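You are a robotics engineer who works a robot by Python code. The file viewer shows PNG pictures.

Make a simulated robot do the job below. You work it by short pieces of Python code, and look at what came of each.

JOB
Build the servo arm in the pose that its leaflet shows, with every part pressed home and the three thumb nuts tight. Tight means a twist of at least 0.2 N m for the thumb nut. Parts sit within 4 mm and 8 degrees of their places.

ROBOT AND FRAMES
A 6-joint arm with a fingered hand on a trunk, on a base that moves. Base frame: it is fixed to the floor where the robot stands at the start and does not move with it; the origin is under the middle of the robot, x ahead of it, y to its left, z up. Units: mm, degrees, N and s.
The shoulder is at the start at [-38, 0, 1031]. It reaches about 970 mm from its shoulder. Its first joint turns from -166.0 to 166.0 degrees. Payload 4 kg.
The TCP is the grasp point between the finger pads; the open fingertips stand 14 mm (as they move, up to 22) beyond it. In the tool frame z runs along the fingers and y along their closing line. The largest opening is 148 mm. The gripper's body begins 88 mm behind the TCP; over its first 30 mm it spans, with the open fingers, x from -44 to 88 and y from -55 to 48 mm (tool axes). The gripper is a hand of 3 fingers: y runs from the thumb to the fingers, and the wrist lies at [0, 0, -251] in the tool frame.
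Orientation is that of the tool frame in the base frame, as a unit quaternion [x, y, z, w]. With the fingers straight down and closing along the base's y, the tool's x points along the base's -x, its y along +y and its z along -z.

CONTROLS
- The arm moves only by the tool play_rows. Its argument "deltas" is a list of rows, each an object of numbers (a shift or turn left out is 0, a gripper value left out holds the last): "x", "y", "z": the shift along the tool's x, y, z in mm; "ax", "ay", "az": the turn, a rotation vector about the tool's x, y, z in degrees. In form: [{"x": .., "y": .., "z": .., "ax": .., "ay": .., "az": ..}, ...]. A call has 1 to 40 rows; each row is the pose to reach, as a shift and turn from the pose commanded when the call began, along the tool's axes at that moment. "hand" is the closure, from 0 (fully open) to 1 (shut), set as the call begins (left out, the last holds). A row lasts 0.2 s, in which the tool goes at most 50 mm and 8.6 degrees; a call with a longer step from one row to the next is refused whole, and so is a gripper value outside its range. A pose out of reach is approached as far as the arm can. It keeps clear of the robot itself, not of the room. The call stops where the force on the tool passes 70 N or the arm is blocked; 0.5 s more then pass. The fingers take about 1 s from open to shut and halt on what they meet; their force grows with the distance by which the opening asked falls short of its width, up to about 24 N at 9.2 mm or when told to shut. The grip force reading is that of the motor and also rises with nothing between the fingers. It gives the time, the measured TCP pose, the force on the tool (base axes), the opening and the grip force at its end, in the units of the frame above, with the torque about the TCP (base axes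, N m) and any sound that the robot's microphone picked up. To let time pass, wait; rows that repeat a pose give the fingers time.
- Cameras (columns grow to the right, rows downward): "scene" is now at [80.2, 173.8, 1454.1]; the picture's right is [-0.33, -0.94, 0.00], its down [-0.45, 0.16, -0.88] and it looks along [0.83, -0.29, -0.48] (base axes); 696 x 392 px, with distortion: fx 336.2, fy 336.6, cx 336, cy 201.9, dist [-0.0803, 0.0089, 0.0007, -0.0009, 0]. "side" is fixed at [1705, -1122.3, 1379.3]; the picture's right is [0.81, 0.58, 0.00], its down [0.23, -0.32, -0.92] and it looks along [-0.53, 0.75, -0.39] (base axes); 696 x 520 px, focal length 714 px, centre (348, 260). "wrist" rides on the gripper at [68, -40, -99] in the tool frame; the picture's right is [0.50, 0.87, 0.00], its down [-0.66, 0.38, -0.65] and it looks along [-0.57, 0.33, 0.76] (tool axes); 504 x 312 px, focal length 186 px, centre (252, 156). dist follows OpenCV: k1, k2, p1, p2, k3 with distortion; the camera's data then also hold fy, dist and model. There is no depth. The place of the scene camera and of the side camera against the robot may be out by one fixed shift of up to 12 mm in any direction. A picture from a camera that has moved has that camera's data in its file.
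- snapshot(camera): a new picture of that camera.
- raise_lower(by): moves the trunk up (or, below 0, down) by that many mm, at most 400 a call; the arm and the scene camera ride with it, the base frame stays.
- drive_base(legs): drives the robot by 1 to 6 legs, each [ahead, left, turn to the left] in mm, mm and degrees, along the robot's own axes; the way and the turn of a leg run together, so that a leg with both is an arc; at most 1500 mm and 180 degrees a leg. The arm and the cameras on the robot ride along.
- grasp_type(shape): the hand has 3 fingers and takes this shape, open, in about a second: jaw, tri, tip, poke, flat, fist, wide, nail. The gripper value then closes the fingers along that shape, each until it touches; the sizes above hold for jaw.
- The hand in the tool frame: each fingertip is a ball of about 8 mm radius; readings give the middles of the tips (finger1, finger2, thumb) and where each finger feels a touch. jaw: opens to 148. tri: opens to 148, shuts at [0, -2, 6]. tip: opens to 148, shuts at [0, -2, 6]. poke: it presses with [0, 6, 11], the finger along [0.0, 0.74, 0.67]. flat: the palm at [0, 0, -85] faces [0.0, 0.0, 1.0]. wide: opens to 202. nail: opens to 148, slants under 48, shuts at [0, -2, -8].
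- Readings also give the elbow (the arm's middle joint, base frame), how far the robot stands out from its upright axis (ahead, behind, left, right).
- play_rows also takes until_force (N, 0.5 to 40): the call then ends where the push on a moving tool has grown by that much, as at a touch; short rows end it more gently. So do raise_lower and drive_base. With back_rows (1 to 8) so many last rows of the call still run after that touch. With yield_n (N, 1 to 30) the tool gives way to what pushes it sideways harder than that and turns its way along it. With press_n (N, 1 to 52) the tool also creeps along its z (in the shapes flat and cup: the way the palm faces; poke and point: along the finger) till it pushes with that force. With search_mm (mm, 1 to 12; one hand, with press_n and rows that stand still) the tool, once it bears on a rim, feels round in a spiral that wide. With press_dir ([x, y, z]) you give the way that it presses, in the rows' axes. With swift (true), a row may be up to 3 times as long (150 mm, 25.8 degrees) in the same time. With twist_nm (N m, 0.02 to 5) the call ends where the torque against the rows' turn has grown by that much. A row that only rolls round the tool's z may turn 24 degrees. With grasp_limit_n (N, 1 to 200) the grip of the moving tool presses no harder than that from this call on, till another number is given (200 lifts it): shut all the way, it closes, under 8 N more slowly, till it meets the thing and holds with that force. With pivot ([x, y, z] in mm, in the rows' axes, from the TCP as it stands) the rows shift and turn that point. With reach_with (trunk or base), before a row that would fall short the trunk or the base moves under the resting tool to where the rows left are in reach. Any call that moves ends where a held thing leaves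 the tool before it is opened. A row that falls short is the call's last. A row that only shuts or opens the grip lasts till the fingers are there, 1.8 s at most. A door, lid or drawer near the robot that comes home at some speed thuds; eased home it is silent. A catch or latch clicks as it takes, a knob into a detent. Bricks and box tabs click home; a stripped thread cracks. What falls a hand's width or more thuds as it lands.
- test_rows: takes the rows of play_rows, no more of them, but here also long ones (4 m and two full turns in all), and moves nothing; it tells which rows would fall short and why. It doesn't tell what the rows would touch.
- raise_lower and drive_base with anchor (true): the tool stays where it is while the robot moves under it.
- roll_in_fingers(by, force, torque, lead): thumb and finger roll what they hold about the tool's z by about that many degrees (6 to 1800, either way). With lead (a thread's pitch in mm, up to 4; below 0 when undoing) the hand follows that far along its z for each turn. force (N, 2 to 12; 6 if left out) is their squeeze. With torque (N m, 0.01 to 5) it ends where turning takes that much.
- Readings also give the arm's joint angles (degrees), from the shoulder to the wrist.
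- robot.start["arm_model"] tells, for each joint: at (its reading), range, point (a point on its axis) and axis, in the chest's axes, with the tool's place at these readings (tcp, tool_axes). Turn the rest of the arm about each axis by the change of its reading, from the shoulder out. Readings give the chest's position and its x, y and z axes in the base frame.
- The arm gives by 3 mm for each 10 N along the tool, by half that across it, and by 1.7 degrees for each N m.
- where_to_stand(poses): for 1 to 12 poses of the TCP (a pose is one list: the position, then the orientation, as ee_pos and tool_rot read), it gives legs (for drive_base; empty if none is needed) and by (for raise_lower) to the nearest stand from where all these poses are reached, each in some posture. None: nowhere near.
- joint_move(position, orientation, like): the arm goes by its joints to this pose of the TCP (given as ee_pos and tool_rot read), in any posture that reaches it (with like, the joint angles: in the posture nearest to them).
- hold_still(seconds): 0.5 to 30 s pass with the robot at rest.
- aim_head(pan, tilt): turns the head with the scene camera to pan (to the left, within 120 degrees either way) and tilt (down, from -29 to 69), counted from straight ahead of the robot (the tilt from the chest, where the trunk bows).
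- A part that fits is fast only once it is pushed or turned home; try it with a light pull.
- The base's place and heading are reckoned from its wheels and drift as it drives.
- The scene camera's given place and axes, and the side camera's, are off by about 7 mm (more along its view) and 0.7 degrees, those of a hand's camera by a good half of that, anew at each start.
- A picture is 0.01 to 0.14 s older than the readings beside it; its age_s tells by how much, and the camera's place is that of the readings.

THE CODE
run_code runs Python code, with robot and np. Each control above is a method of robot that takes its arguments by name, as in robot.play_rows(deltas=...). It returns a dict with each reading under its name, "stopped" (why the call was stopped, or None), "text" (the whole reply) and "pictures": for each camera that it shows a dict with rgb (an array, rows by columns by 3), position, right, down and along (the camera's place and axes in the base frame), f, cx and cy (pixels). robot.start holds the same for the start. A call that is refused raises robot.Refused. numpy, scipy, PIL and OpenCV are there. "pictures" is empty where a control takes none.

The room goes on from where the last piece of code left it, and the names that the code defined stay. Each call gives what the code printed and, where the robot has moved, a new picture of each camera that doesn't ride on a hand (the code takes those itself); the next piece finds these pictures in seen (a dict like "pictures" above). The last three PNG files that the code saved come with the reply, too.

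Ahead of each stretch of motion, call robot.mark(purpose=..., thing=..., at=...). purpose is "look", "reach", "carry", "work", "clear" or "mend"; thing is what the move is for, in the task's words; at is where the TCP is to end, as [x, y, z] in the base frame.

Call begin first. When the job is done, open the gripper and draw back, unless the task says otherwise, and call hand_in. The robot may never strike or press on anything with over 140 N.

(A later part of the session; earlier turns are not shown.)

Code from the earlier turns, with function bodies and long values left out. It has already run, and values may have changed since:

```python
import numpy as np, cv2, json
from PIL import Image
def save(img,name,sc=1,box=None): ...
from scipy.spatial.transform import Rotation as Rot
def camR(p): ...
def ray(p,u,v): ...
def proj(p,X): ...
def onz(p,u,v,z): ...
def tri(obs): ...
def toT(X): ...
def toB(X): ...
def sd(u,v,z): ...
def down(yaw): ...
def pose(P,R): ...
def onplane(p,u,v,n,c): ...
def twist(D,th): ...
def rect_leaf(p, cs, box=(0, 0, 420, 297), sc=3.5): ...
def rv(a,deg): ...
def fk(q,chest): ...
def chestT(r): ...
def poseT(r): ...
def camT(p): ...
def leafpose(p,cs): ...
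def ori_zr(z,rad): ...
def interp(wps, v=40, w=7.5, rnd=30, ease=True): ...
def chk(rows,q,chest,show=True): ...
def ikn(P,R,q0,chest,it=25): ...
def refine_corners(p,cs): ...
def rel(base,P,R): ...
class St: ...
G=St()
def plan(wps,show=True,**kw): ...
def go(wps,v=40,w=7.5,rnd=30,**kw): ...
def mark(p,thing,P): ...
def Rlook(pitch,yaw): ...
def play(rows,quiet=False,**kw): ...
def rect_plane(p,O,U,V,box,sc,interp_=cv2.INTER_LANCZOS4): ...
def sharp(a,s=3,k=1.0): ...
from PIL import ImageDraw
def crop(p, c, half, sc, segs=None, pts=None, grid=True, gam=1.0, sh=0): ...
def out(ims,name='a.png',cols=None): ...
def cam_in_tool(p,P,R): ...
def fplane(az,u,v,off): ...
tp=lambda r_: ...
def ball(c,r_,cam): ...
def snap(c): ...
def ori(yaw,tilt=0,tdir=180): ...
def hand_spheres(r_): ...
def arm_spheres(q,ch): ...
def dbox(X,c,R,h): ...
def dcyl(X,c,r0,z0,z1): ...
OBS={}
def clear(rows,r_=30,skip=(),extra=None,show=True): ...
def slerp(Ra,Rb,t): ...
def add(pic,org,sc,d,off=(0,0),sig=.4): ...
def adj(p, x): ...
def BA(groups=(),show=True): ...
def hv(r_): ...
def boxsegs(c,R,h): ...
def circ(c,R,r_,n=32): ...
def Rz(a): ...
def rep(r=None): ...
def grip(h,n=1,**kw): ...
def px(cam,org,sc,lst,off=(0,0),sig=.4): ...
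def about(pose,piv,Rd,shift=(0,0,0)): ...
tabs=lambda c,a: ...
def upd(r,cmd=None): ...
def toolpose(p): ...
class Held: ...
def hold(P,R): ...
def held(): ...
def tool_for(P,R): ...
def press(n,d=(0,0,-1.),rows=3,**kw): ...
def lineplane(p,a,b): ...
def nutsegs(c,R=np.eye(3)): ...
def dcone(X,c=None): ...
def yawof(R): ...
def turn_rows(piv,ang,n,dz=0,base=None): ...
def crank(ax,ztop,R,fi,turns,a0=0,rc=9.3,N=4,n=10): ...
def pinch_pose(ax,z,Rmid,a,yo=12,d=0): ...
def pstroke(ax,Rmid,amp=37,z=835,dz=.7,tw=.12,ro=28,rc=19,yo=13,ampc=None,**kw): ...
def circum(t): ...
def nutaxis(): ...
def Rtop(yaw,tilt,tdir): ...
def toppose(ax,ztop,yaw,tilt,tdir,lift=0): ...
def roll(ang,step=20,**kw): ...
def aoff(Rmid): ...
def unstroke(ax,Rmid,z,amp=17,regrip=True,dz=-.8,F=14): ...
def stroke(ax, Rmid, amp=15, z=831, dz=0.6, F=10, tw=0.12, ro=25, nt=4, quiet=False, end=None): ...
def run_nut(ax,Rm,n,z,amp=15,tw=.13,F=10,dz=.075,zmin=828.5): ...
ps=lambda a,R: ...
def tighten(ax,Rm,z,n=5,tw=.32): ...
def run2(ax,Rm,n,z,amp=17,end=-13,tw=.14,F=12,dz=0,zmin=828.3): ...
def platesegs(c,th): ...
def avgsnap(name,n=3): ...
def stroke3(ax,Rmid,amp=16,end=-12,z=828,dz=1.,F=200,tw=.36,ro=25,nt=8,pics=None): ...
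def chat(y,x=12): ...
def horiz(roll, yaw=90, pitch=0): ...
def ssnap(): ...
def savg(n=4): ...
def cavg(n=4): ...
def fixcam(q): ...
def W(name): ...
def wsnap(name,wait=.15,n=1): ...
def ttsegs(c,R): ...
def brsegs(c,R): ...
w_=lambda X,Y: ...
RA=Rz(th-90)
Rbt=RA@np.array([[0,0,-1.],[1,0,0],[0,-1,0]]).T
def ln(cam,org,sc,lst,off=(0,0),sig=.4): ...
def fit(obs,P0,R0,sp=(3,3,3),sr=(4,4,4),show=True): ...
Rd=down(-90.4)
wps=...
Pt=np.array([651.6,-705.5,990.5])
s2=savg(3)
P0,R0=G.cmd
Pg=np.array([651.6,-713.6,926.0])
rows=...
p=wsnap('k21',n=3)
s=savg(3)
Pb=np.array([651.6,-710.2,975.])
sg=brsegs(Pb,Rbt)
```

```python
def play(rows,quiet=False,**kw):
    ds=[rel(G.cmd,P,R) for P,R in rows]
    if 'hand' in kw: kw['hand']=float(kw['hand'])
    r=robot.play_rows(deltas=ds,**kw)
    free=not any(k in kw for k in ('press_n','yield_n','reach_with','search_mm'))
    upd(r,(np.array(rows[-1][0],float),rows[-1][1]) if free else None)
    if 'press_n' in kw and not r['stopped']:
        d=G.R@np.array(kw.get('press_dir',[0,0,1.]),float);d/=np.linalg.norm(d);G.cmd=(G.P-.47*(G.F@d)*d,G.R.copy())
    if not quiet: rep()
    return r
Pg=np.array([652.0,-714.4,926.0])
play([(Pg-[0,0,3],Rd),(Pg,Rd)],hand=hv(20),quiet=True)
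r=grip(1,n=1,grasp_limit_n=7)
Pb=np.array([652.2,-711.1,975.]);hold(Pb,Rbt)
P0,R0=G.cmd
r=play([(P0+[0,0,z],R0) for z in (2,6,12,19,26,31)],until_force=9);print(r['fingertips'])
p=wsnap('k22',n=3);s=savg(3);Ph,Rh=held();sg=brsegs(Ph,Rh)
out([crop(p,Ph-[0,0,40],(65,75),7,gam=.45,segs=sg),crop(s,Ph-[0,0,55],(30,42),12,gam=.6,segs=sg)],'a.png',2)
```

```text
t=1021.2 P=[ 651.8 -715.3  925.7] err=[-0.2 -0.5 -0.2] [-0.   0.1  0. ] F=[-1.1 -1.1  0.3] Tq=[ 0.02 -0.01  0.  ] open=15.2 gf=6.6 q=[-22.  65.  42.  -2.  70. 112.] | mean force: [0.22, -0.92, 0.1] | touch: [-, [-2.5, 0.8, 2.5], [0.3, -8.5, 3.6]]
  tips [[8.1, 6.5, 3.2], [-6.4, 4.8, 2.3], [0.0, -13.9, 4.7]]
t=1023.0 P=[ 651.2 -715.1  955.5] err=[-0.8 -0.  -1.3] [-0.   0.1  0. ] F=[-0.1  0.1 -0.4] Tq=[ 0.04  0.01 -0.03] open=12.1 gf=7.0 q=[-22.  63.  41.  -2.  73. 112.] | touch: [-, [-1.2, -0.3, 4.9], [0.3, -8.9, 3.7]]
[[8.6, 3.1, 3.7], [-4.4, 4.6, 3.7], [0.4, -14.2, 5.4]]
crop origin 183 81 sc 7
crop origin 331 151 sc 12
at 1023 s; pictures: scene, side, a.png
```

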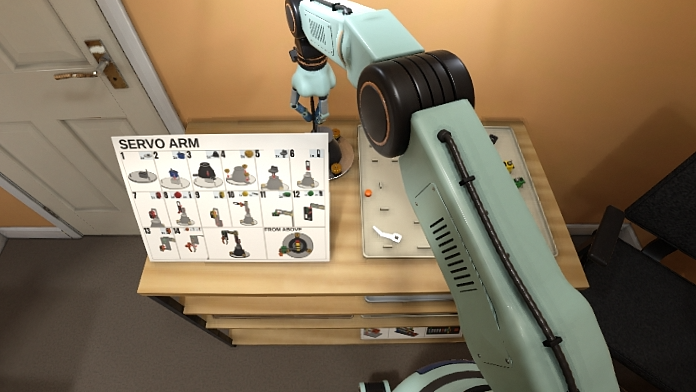

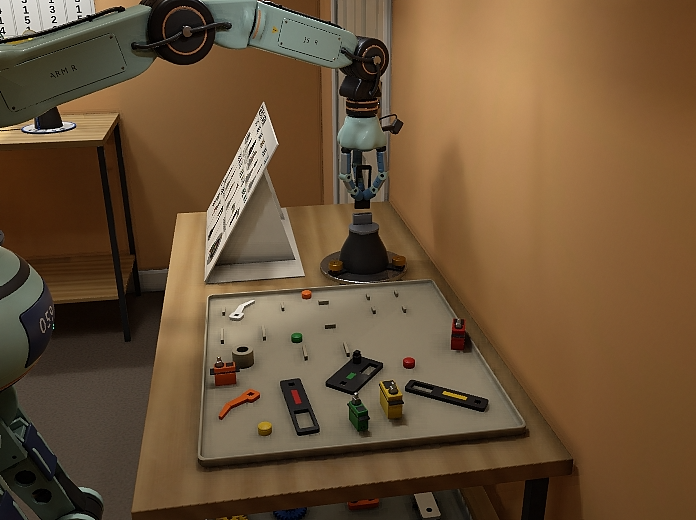

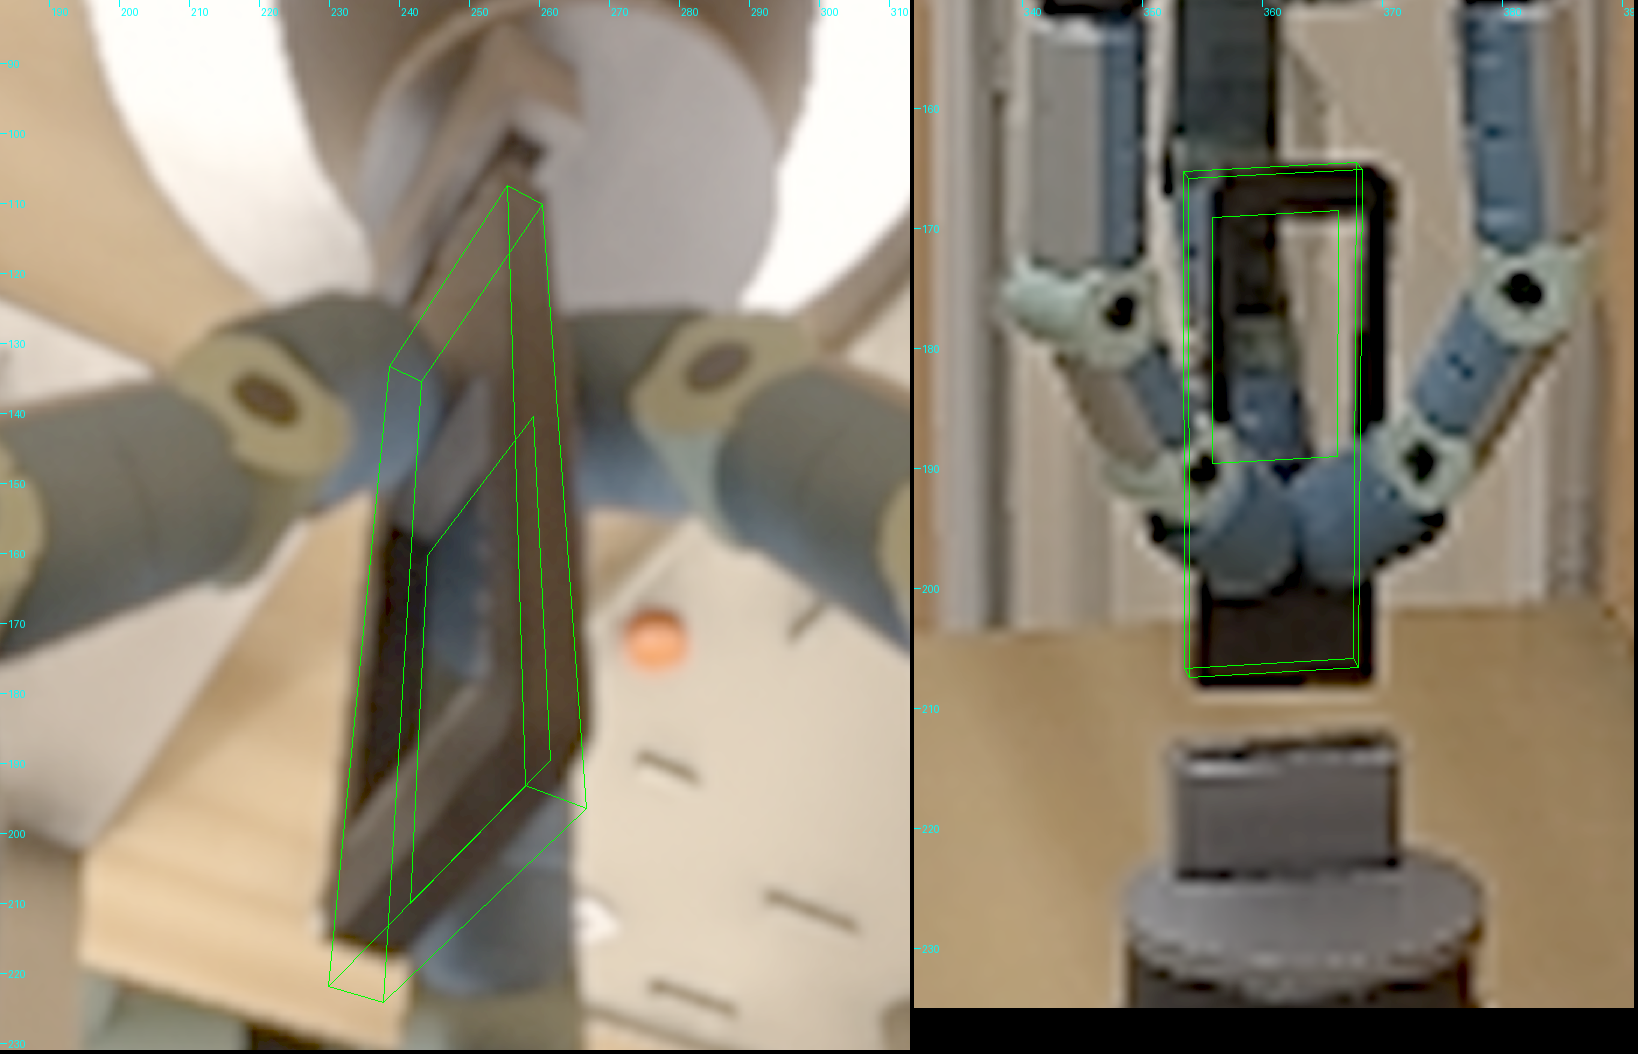

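```python
P0,R0=G.cmd
angs=np.cumsum([6,12,16,18,19,19,19,19,18,16,12,6.])
r=play([(P0,Rz(a_)@R0) for a_ in angs]);print(r['fingertips'])
p=wsnap('k23',n=3);s=savg(3);Ph,Rh=held();sg=brsegs(Ph,Rh)
out([crop(p,(252,155),(40,75),12,gam=.45),crop(p,(252,155),(40,75),12,gam=.45,segs=sg)],'a.png',2)
out([crop(s,Ph-[0,0,55],(30,36),14,gam=.6,segs=sg),crop(cavg(3),(316,115),(22,28),16,gam=.6)],'b.png',2)
```

```text
t=1025.7 P=[ 652.5 -713.4  957.2] err=[0.9 1.7 1. ] [-0.2 -0.3 -0.1] F=[ 1.  -0.   0.8] Tq=[-0.03  0.03  0.02] open=12.1 gf=7.0 q=[-22.  62.  42.  -2.  71. -68.] | touch: [-, [-2.6, -0.6, 4.2], [0.0, -8.5, 3.8]]
[[8.6, 3.1, 3.7], [-4.4, 4.6, 3.7], [0.4, -14.2, 5.4]]
crop origin 212 80 sc 12
crop origin 212 80 sc 12
crop origin 332 157 sc 14
crop origin 294 87 sc 16
at 1026 s; pictures: scene, side, a.png, b.png
```

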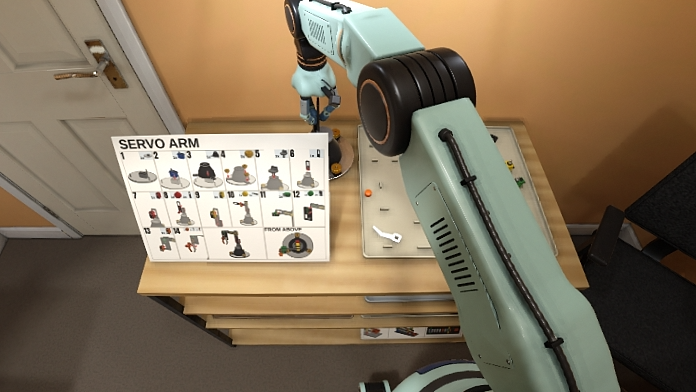

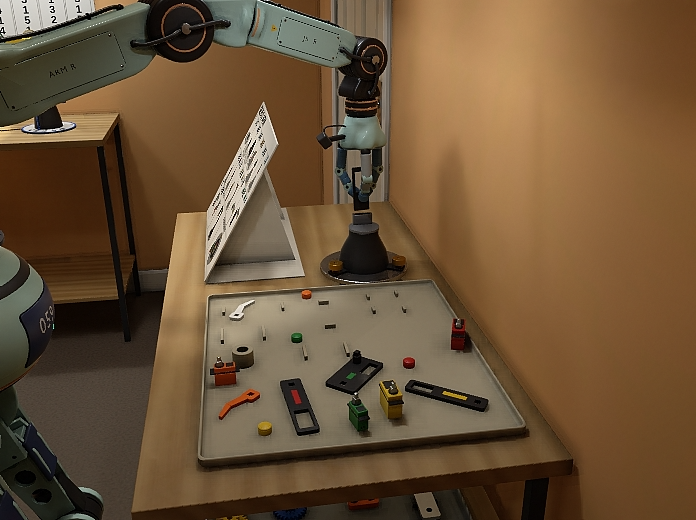

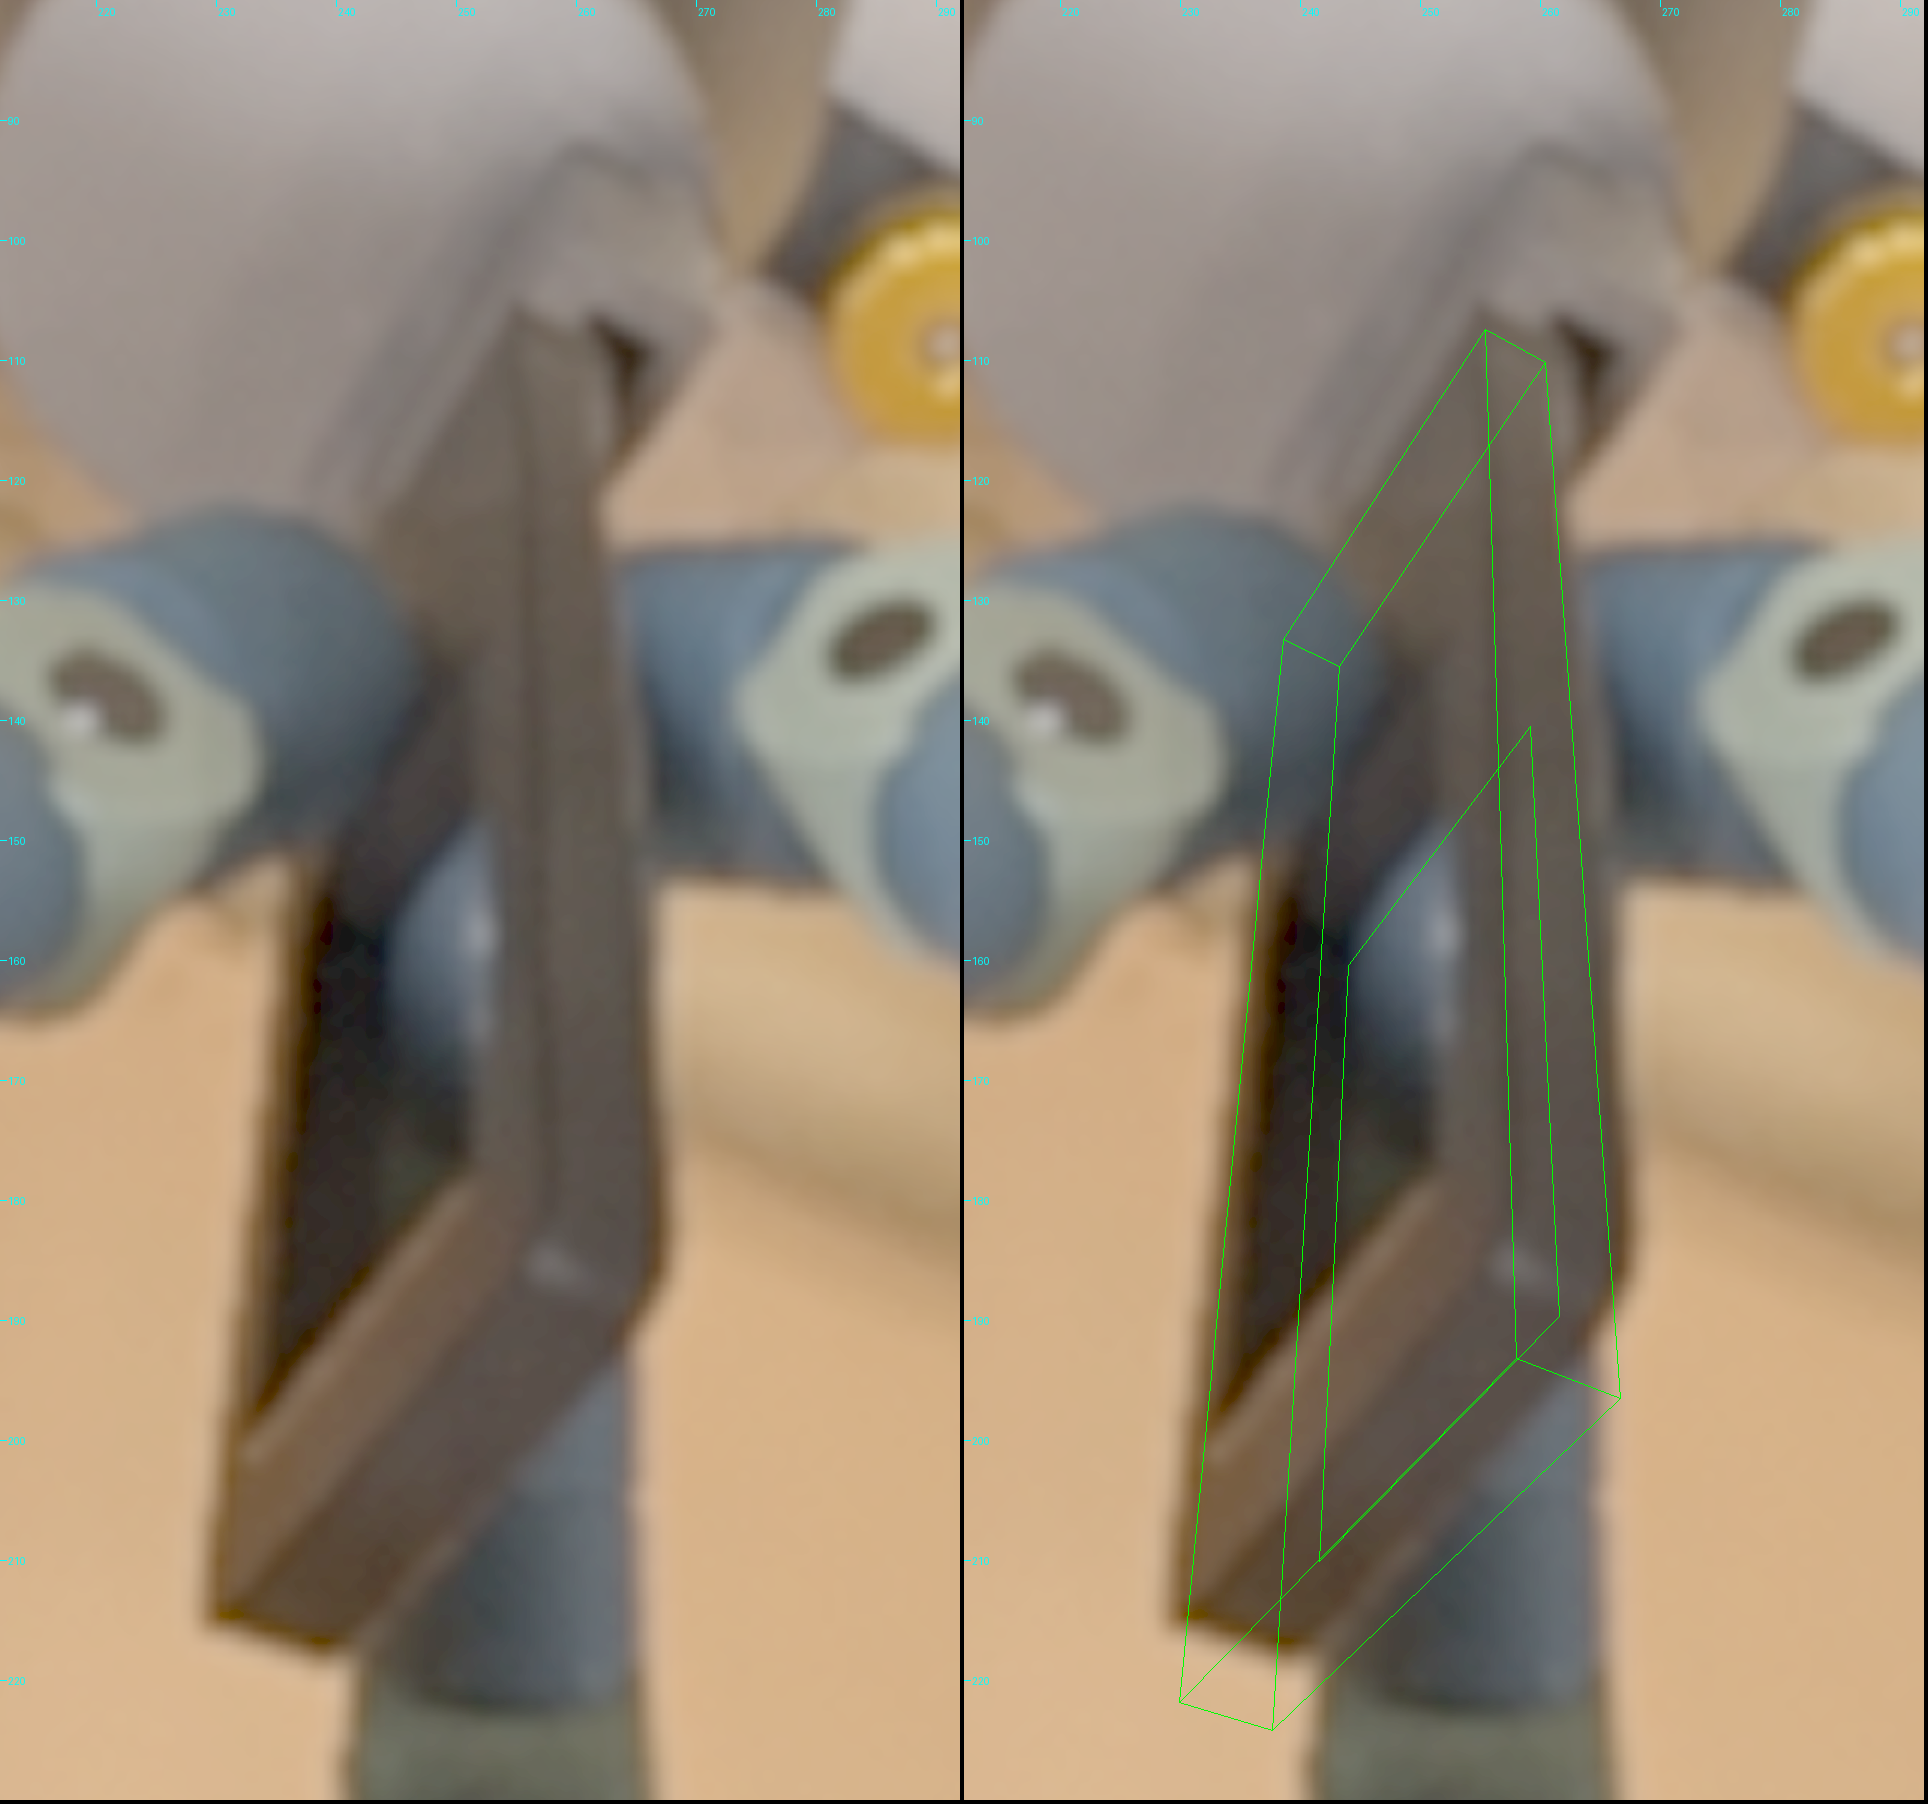

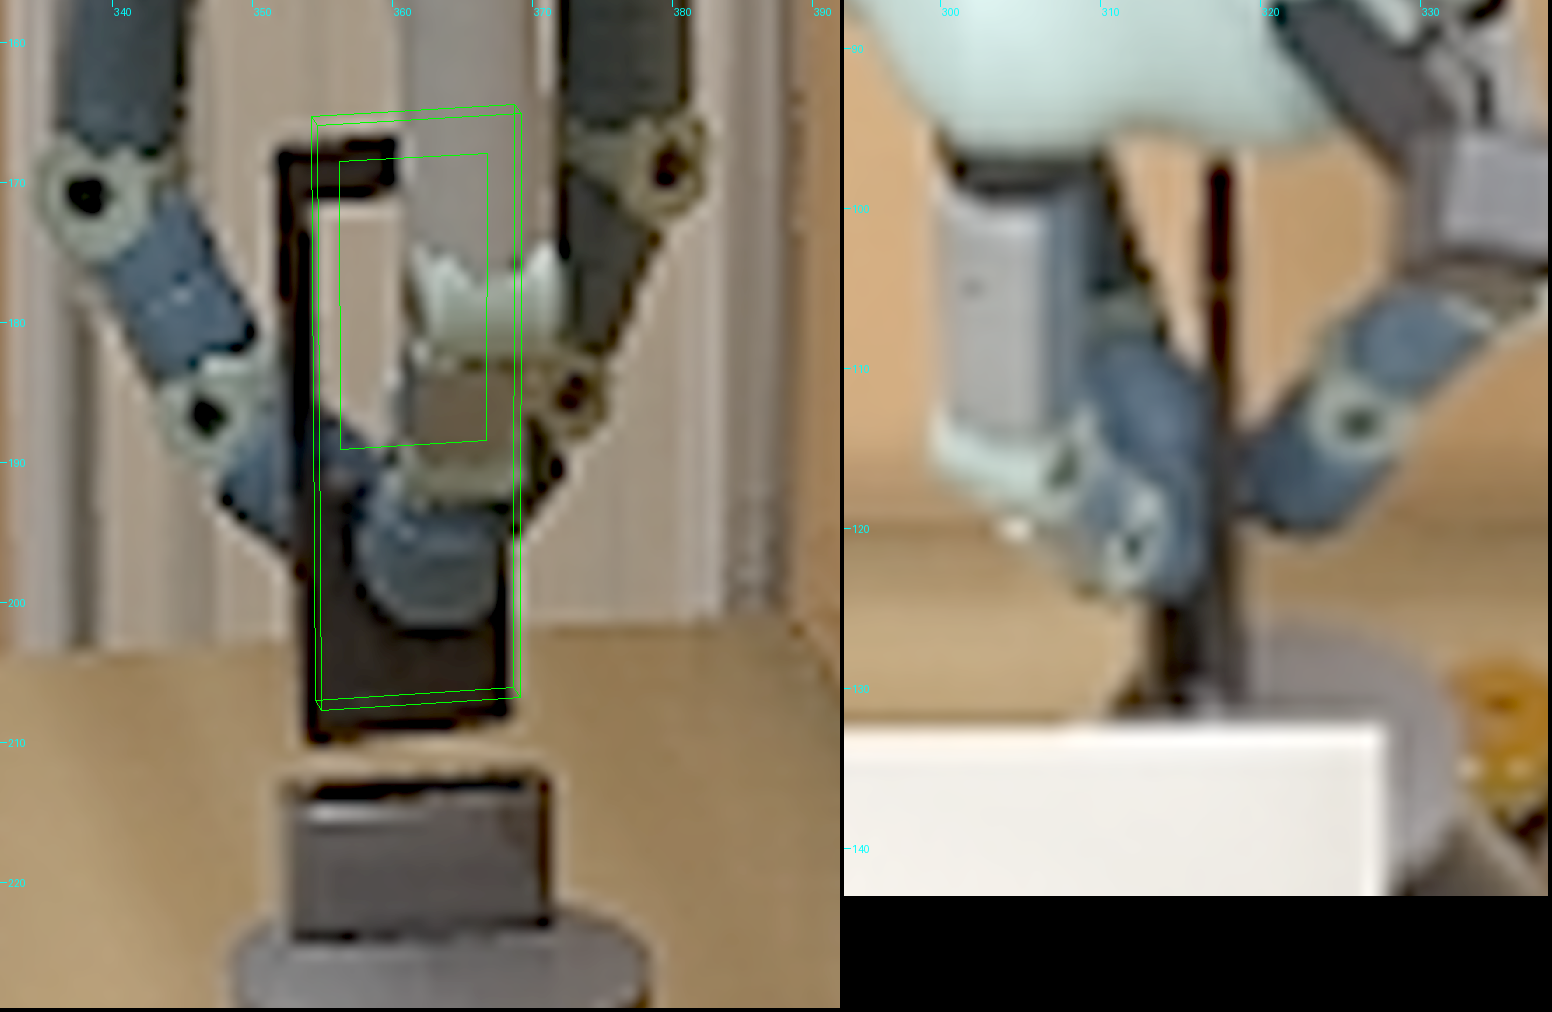

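```python
a=W('k23');O=(212,80)
ob=px(a,O,12,[((-14.7,-2.9,0),(585,312)),((-14.7,2.9,0),(655,352)),((-18,5.9,0),(720,322)),((-18,-5.9,-20),(572,145))])
Ps,Rs=fit(ob,[652.2,-711,910],RA,sp=(2,2,.3),sr=(.1,.1,.3))
def shiftcam(c,obs,P,R):
    e=np.mean([proj(c,P+R@m)[0]-[u,v] for _,m,u,v,_ in obs],0);d=np.linalg.norm(P-c['position']);q=dict(c);q['position']=c['position']+(c['right']*e[0]+c['down']*e[1])*d/c['f'];print('cam shift px',e.round(2));return q
O2=(332,157)
s1=shiftcam(s,px(s,O2,14,[((-18,-5.9,-20),(293,942)),((18,-5.9,-20),(552,927)),((18,5.9,0),(545,772)),((-18,5.9,0),(283,783))]),Ps,Rs)
Rbf=Rz(180)@Rbt
ob=px(a,O,12,[((0,-14,-2.6),(208,1622)),((0,-14,2.6),(335,1664)),((0,14,2.6),(665,1285)),((0,14,-2.6),(535,1255)),((83,14,-2.6),(512,305)),((83,14,2.6),(580,335))])+ln(a,O,12,[(((83,14,-2.6),(83,-14,-2.6)),[(380,520)]),(((0,-14,-2.6),(83,-14,-2.6)),[(292,880),(247,1250)]),(((0,14,2.6),(83,14,2.6)),[(603,520),(653,900)])])+px(s1,O2,14,[((0,14,2.6),(280,150)),((83,14,-2.6),(310,741)),((83,-14,-2.6),(510,715))],sig=.3)
Ph,Rh=held();Pb,Rb_=fit(ob,Ph,Rh,sp=(4,4,3),sr=(4,4,5))
print('foot',Pb+Rb_@[83,0,0],'rot vs target',np.degrees(Rot.from_matrix(Rb_@Rbf.T).as_rotvec()),'slot',Ps)
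```

```text
fit P [ 655.  -710.1  910. ] d [ 2.8  0.9  0.   0.  -0.   0. ] +- [0.2 0.2 0.3 0.1 0.1 0.3] res [0.3 0.3 0.9 0.5]
cam shift px [ 0.52 -1.13]
fit P [ 648.3 -719.2 1005.1] d [-3.6 -1.9 -1.5  1.  -1.9  1. ] +- [0.3 0.2 0.3 0.2 0.2 0.4] res [0.8 1.2 0.3 1.4 0.5 0.3 0.1 0.  0.5 0.4 1.8 0.1 0.1 0.5]
foot [ 651.46 -718.06  922.12] rot vs target [ 0.8  -2.2   0.88] slot [ 655.02 -710.15  910.01]
at 1026 s; pictures: none, as the robot has not moved
```

```python
foot=Pb+Rb_@[83,0,0];hold(Pb,Rb_)
dR=Rbf@Rb_.T
tgt=about(G.cmd,foot,dR,(2.7,7.7,-8.5))
mid=about(G.cmd,foot,slerp(np.eye(3),dR,.6),(2,5.8,-3))
def playk(rows,**kw):
    # small moves: keep the commanded pose as the reference
    r=play(rows,**kw)
    if not r['stopped']:G.cmd=(np.array(rows[-1][0],float),rows[-1][1])
    return r
playk([mid,tgt])
p=wsnap('k24',n=3);s=savg(3);Ph,Rh=held();sg=brsegs(Ph,Rh)
out([crop(p,(255,115),(25,25),16,gam=.45),crop(s,(362,210),(20,20),18,gam=.6),crop(cavg(3),(316,122),(12,16),16,gam=.6)],'a.png',3)
```

```text
t=1026.6 P=[ 657.2 -707.1  947.7] err=[ 1.1 -1.1 -0.4] [-0.2  0.2 -0. ] F=[ 0.1 -0.  -0.3] Tq=[ 0.03 -0.   -0.02] open=12.1 gf=7.1 q=[-22.  69.  28.  -2.  80. -67.] | touch: [-, [-2.5, 1.5, 4.6], [0.3, -8.2, 4.0]]
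crop origin 230 90 sc 16
crop origin 342 190 sc 18
crop origin 304 106 sc 16
at 1027 s; pictures: scene, side, a.png
```

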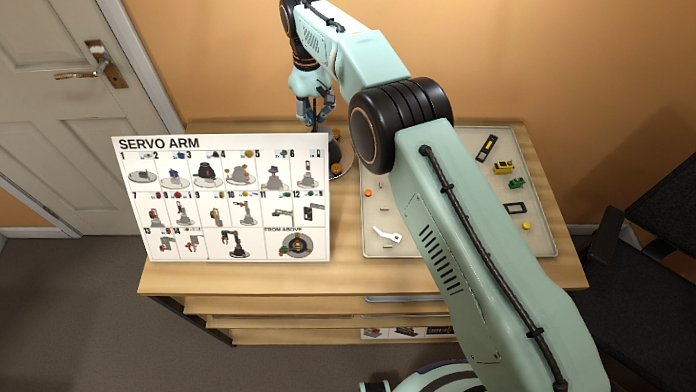

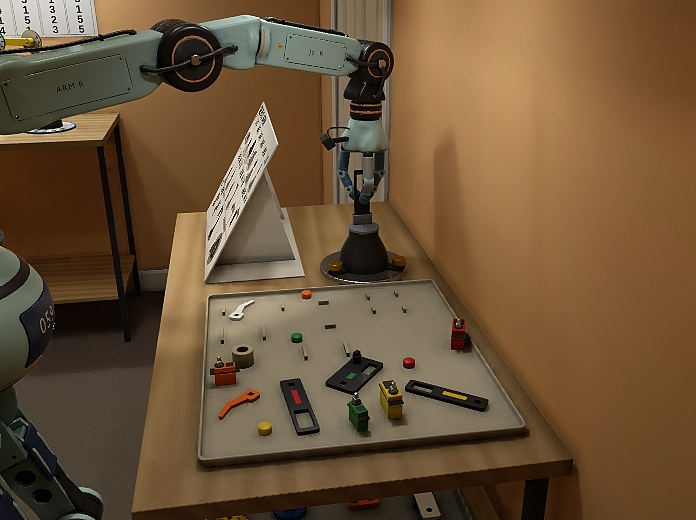

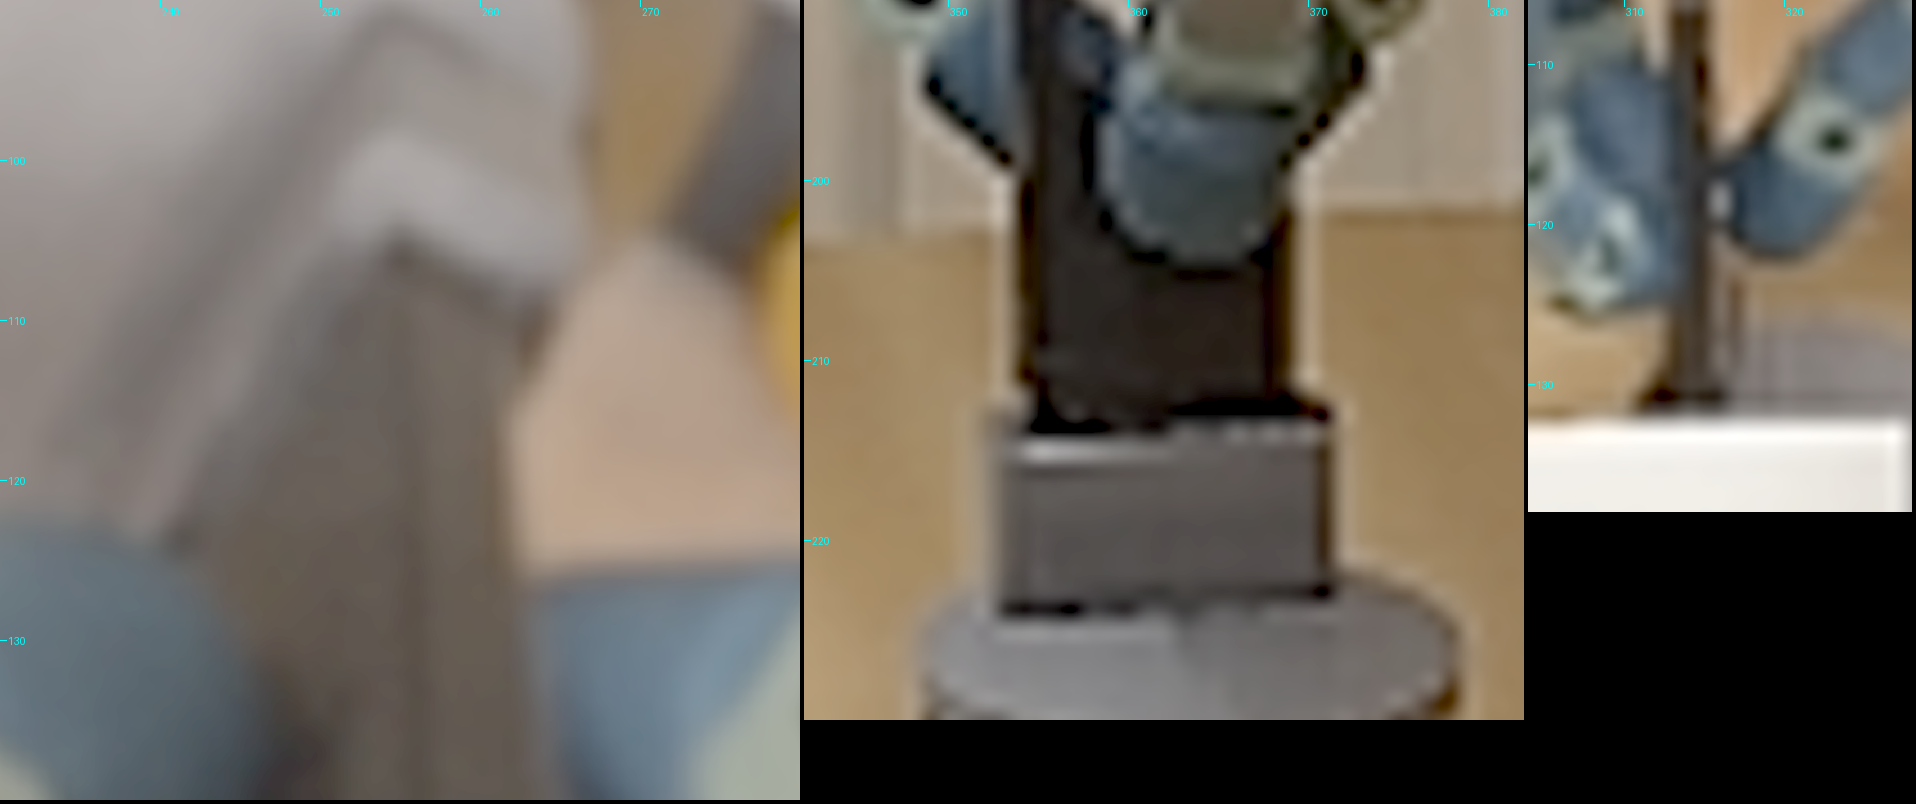

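```python
P0,R0=G.cmd;P0=P0+[.3,0,0]
r=play([(P0-[0,0,2*k],R0) for k in range(1,14)],until_force=3);print(r['fingertips'])
p=wsnap('k25',n=3);s=savg(3)
out([crop(p,(255,115),(25,25),16,gam=.45),crop(s,(362,200),(24,30),14,gam=.6),crop(cavg(3),(316,122),(12,16),16,gam=.6)],'a.png',3)
```

```text
t=1027.8 P=[ 657.2 -706.1  944. ] err=[0. 0. 0.] [0. 0. 0.] F=[-0.1 -0.5  2.1] Tq=[-0.   -0.01  0.01] open=12.1 gf=7.2 q=[-22.  70.  28.  -2.  80. -67.] | touch: [-, [-2.2, -0.3, 4.8], [-0.1, -8.0, 4.2]] | stopped in row 4: the force on the tool changed by as much as was asked; the commanded pose now lies on the row's line, as far along as the tool got
[[8.6, 3.1, 3.7], [-4.5, 3.1, 3.7], [0.4, -14.2, 5.4]]
crop origin 230 90 sc 16
crop origin 338 170 sc 14
crop origin 304 106 sc 16
at 1028 s; pictures: scene, side, a.png
```

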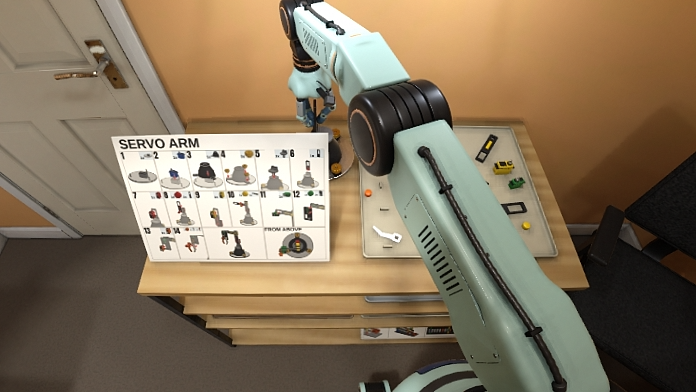

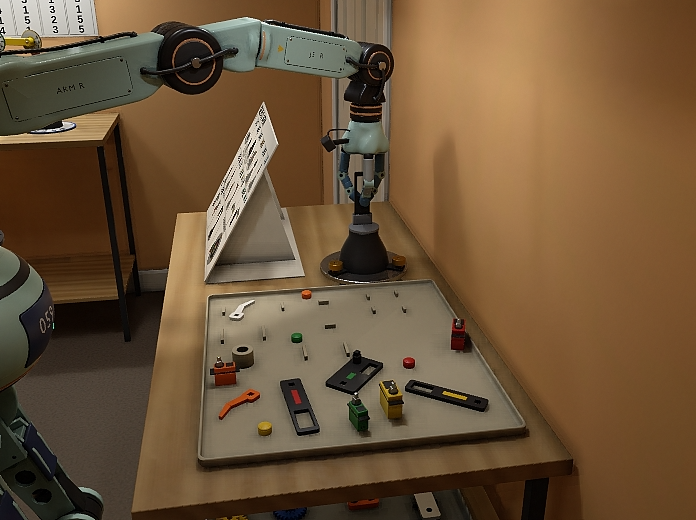

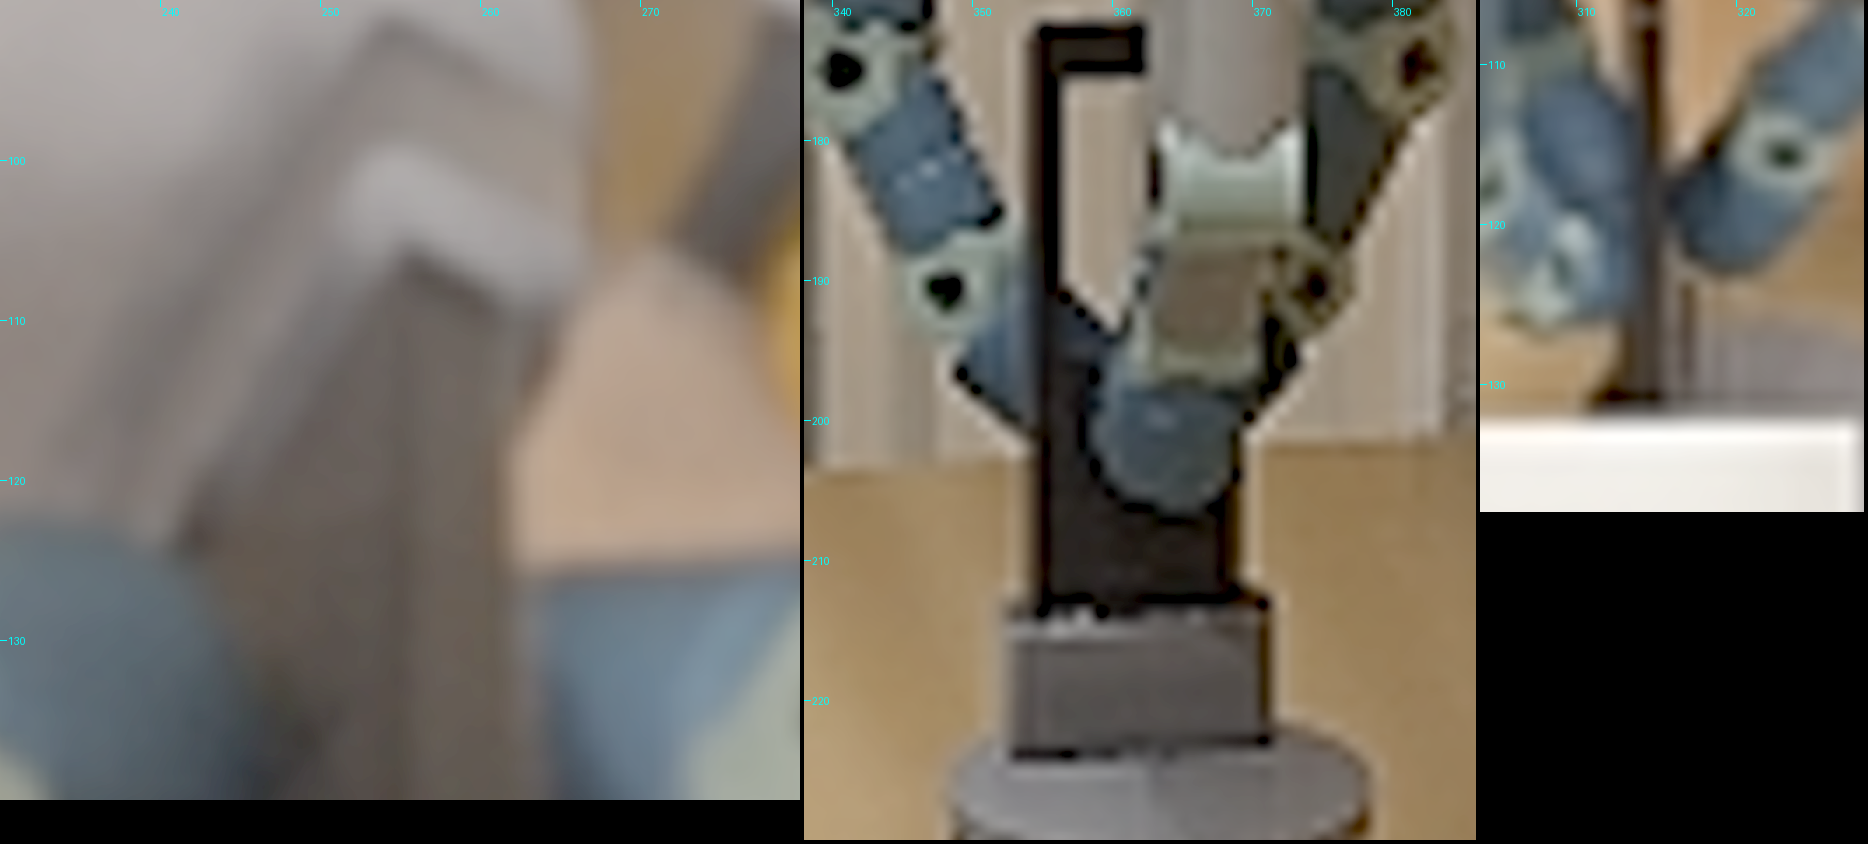

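```python
P0,R0=G.cmd;ft=held()[0]+held()[1]@[83,0,0]
W_=[(0,0,0),(0,.7,0),(0,1.3,0),(0,.3,0),(0,-.8,0),(0,-1.4,0),(0,-.3,0),(0,0,0)]
r=play([about((P0,R0),ft,Rz(c_),(a_,b_,0)) for a_,b_,c_ in W_],press_n=2,press_dir=[float(x) for x in R0.T@[0,0,-1.]]);print(r['fingertips'])
p=wsnap('k26',n=3);s=savg(3)
out([crop(p,(255,115),(25,25),16,gam=.45),crop(s,(362,200),(24,30),14,gam=.6),crop(cavg(3),(316,122),(12,16),16,gam=.6)],'a.png',3)
```

```text
t=1029.7 P=[ 657.2 -705.5  943.6] err=[0. 0. 0.] [0. 0. 0.] F=[1.  0.7 2.2] Tq=[-0.02 -0.02  0.  ] open=12.1 gf=6.9 q=[-22.  70.  28.  -2.  80. -67.] | touch: [-, [-2.7, 0.1, 4.0], [0.5, -9.5, 3.8]]
[[8.6, 3.1, 3.7], [-4.5, 3.1, 3.7], [0.4, -14.2, 5.4]]
crop origin 230 90 sc 16
crop origin 338 170 sc 14
crop origin 304 106 sc 16
at 1030 s; pictures: scene, side, a.png
```

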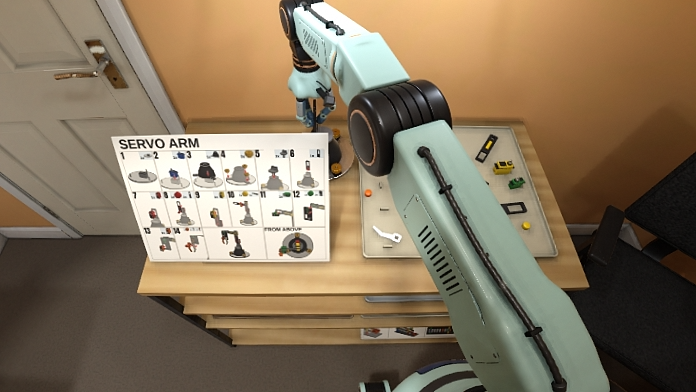

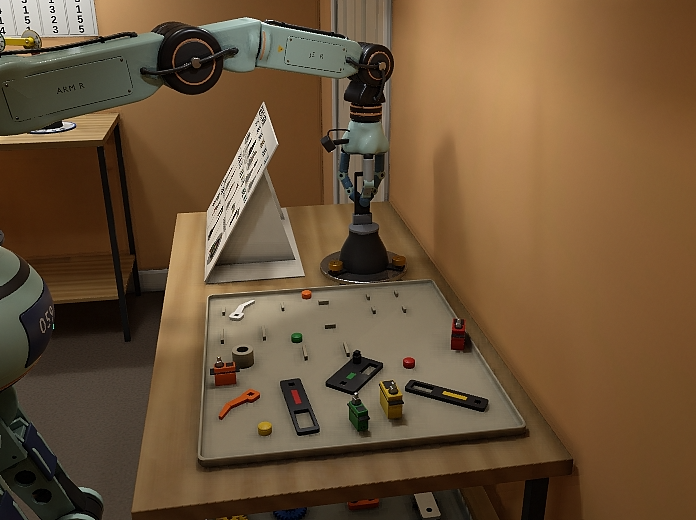

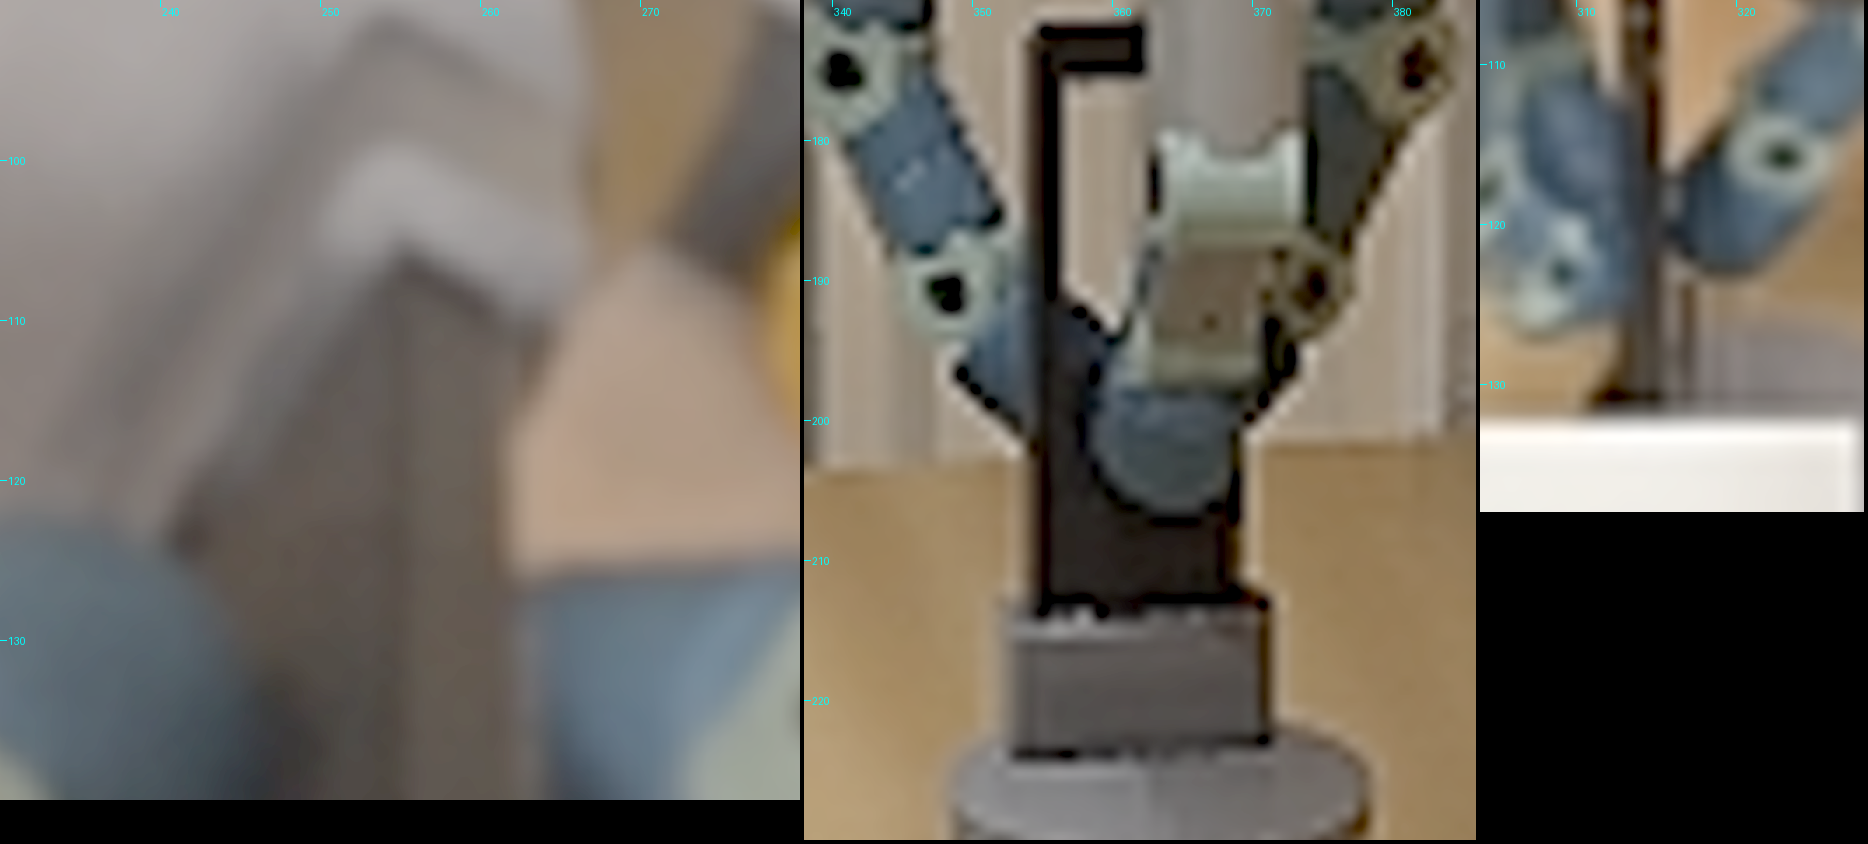

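```python
a=wsnap('k26',n=8)
def ortho(p,c,z,half=(26,14),sc=18,gam=.5):
    im=rect_plane(p,np.array([c[0],c[1],z]),np.array([1.,0,0]),np.array([0,-1.,0]),(-half[0],-half[1],half[0],half[1]),sc)
    im=(255*(im/255.)**gam).astype('u1');I=Image.fromarray(im);d=ImageDraw.Draw(I)
    for x in range(int(np.ceil((c[0]-half[0])/5))*5,int(c[0]+half[0]),5): X=(x-c[0]+half[0])*sc;d.line([(X,0),(X,8)],fill=(0,255,255));d.text((X+2,8),str(x),fill=(0,255,255))
    for y in range(int(np.ceil((c[1]-half[1])/5))*5,int(c[1]+half[1]),5): Y=(c[1]+half[1]-y)*sc;d.line([(0,Y),(8,Y)],fill=(0,255,255));d.text((10,Y-5),str(y),fill=(0,255,255))
    return np.array(I)
def stretch(im,lo=1,hi=99):
    a_,b_=np.percentile(im,[lo,hi]);return np.clip((im-a_)/(b_-a_)*255,0,255).astype('u1')
out([ortho(W(n),(653,-710),910) for n in ('k26','k23','k21','k22','t6','k20')],'a.png',2)
```

```text
at 1030 s; pictures: a.png
```

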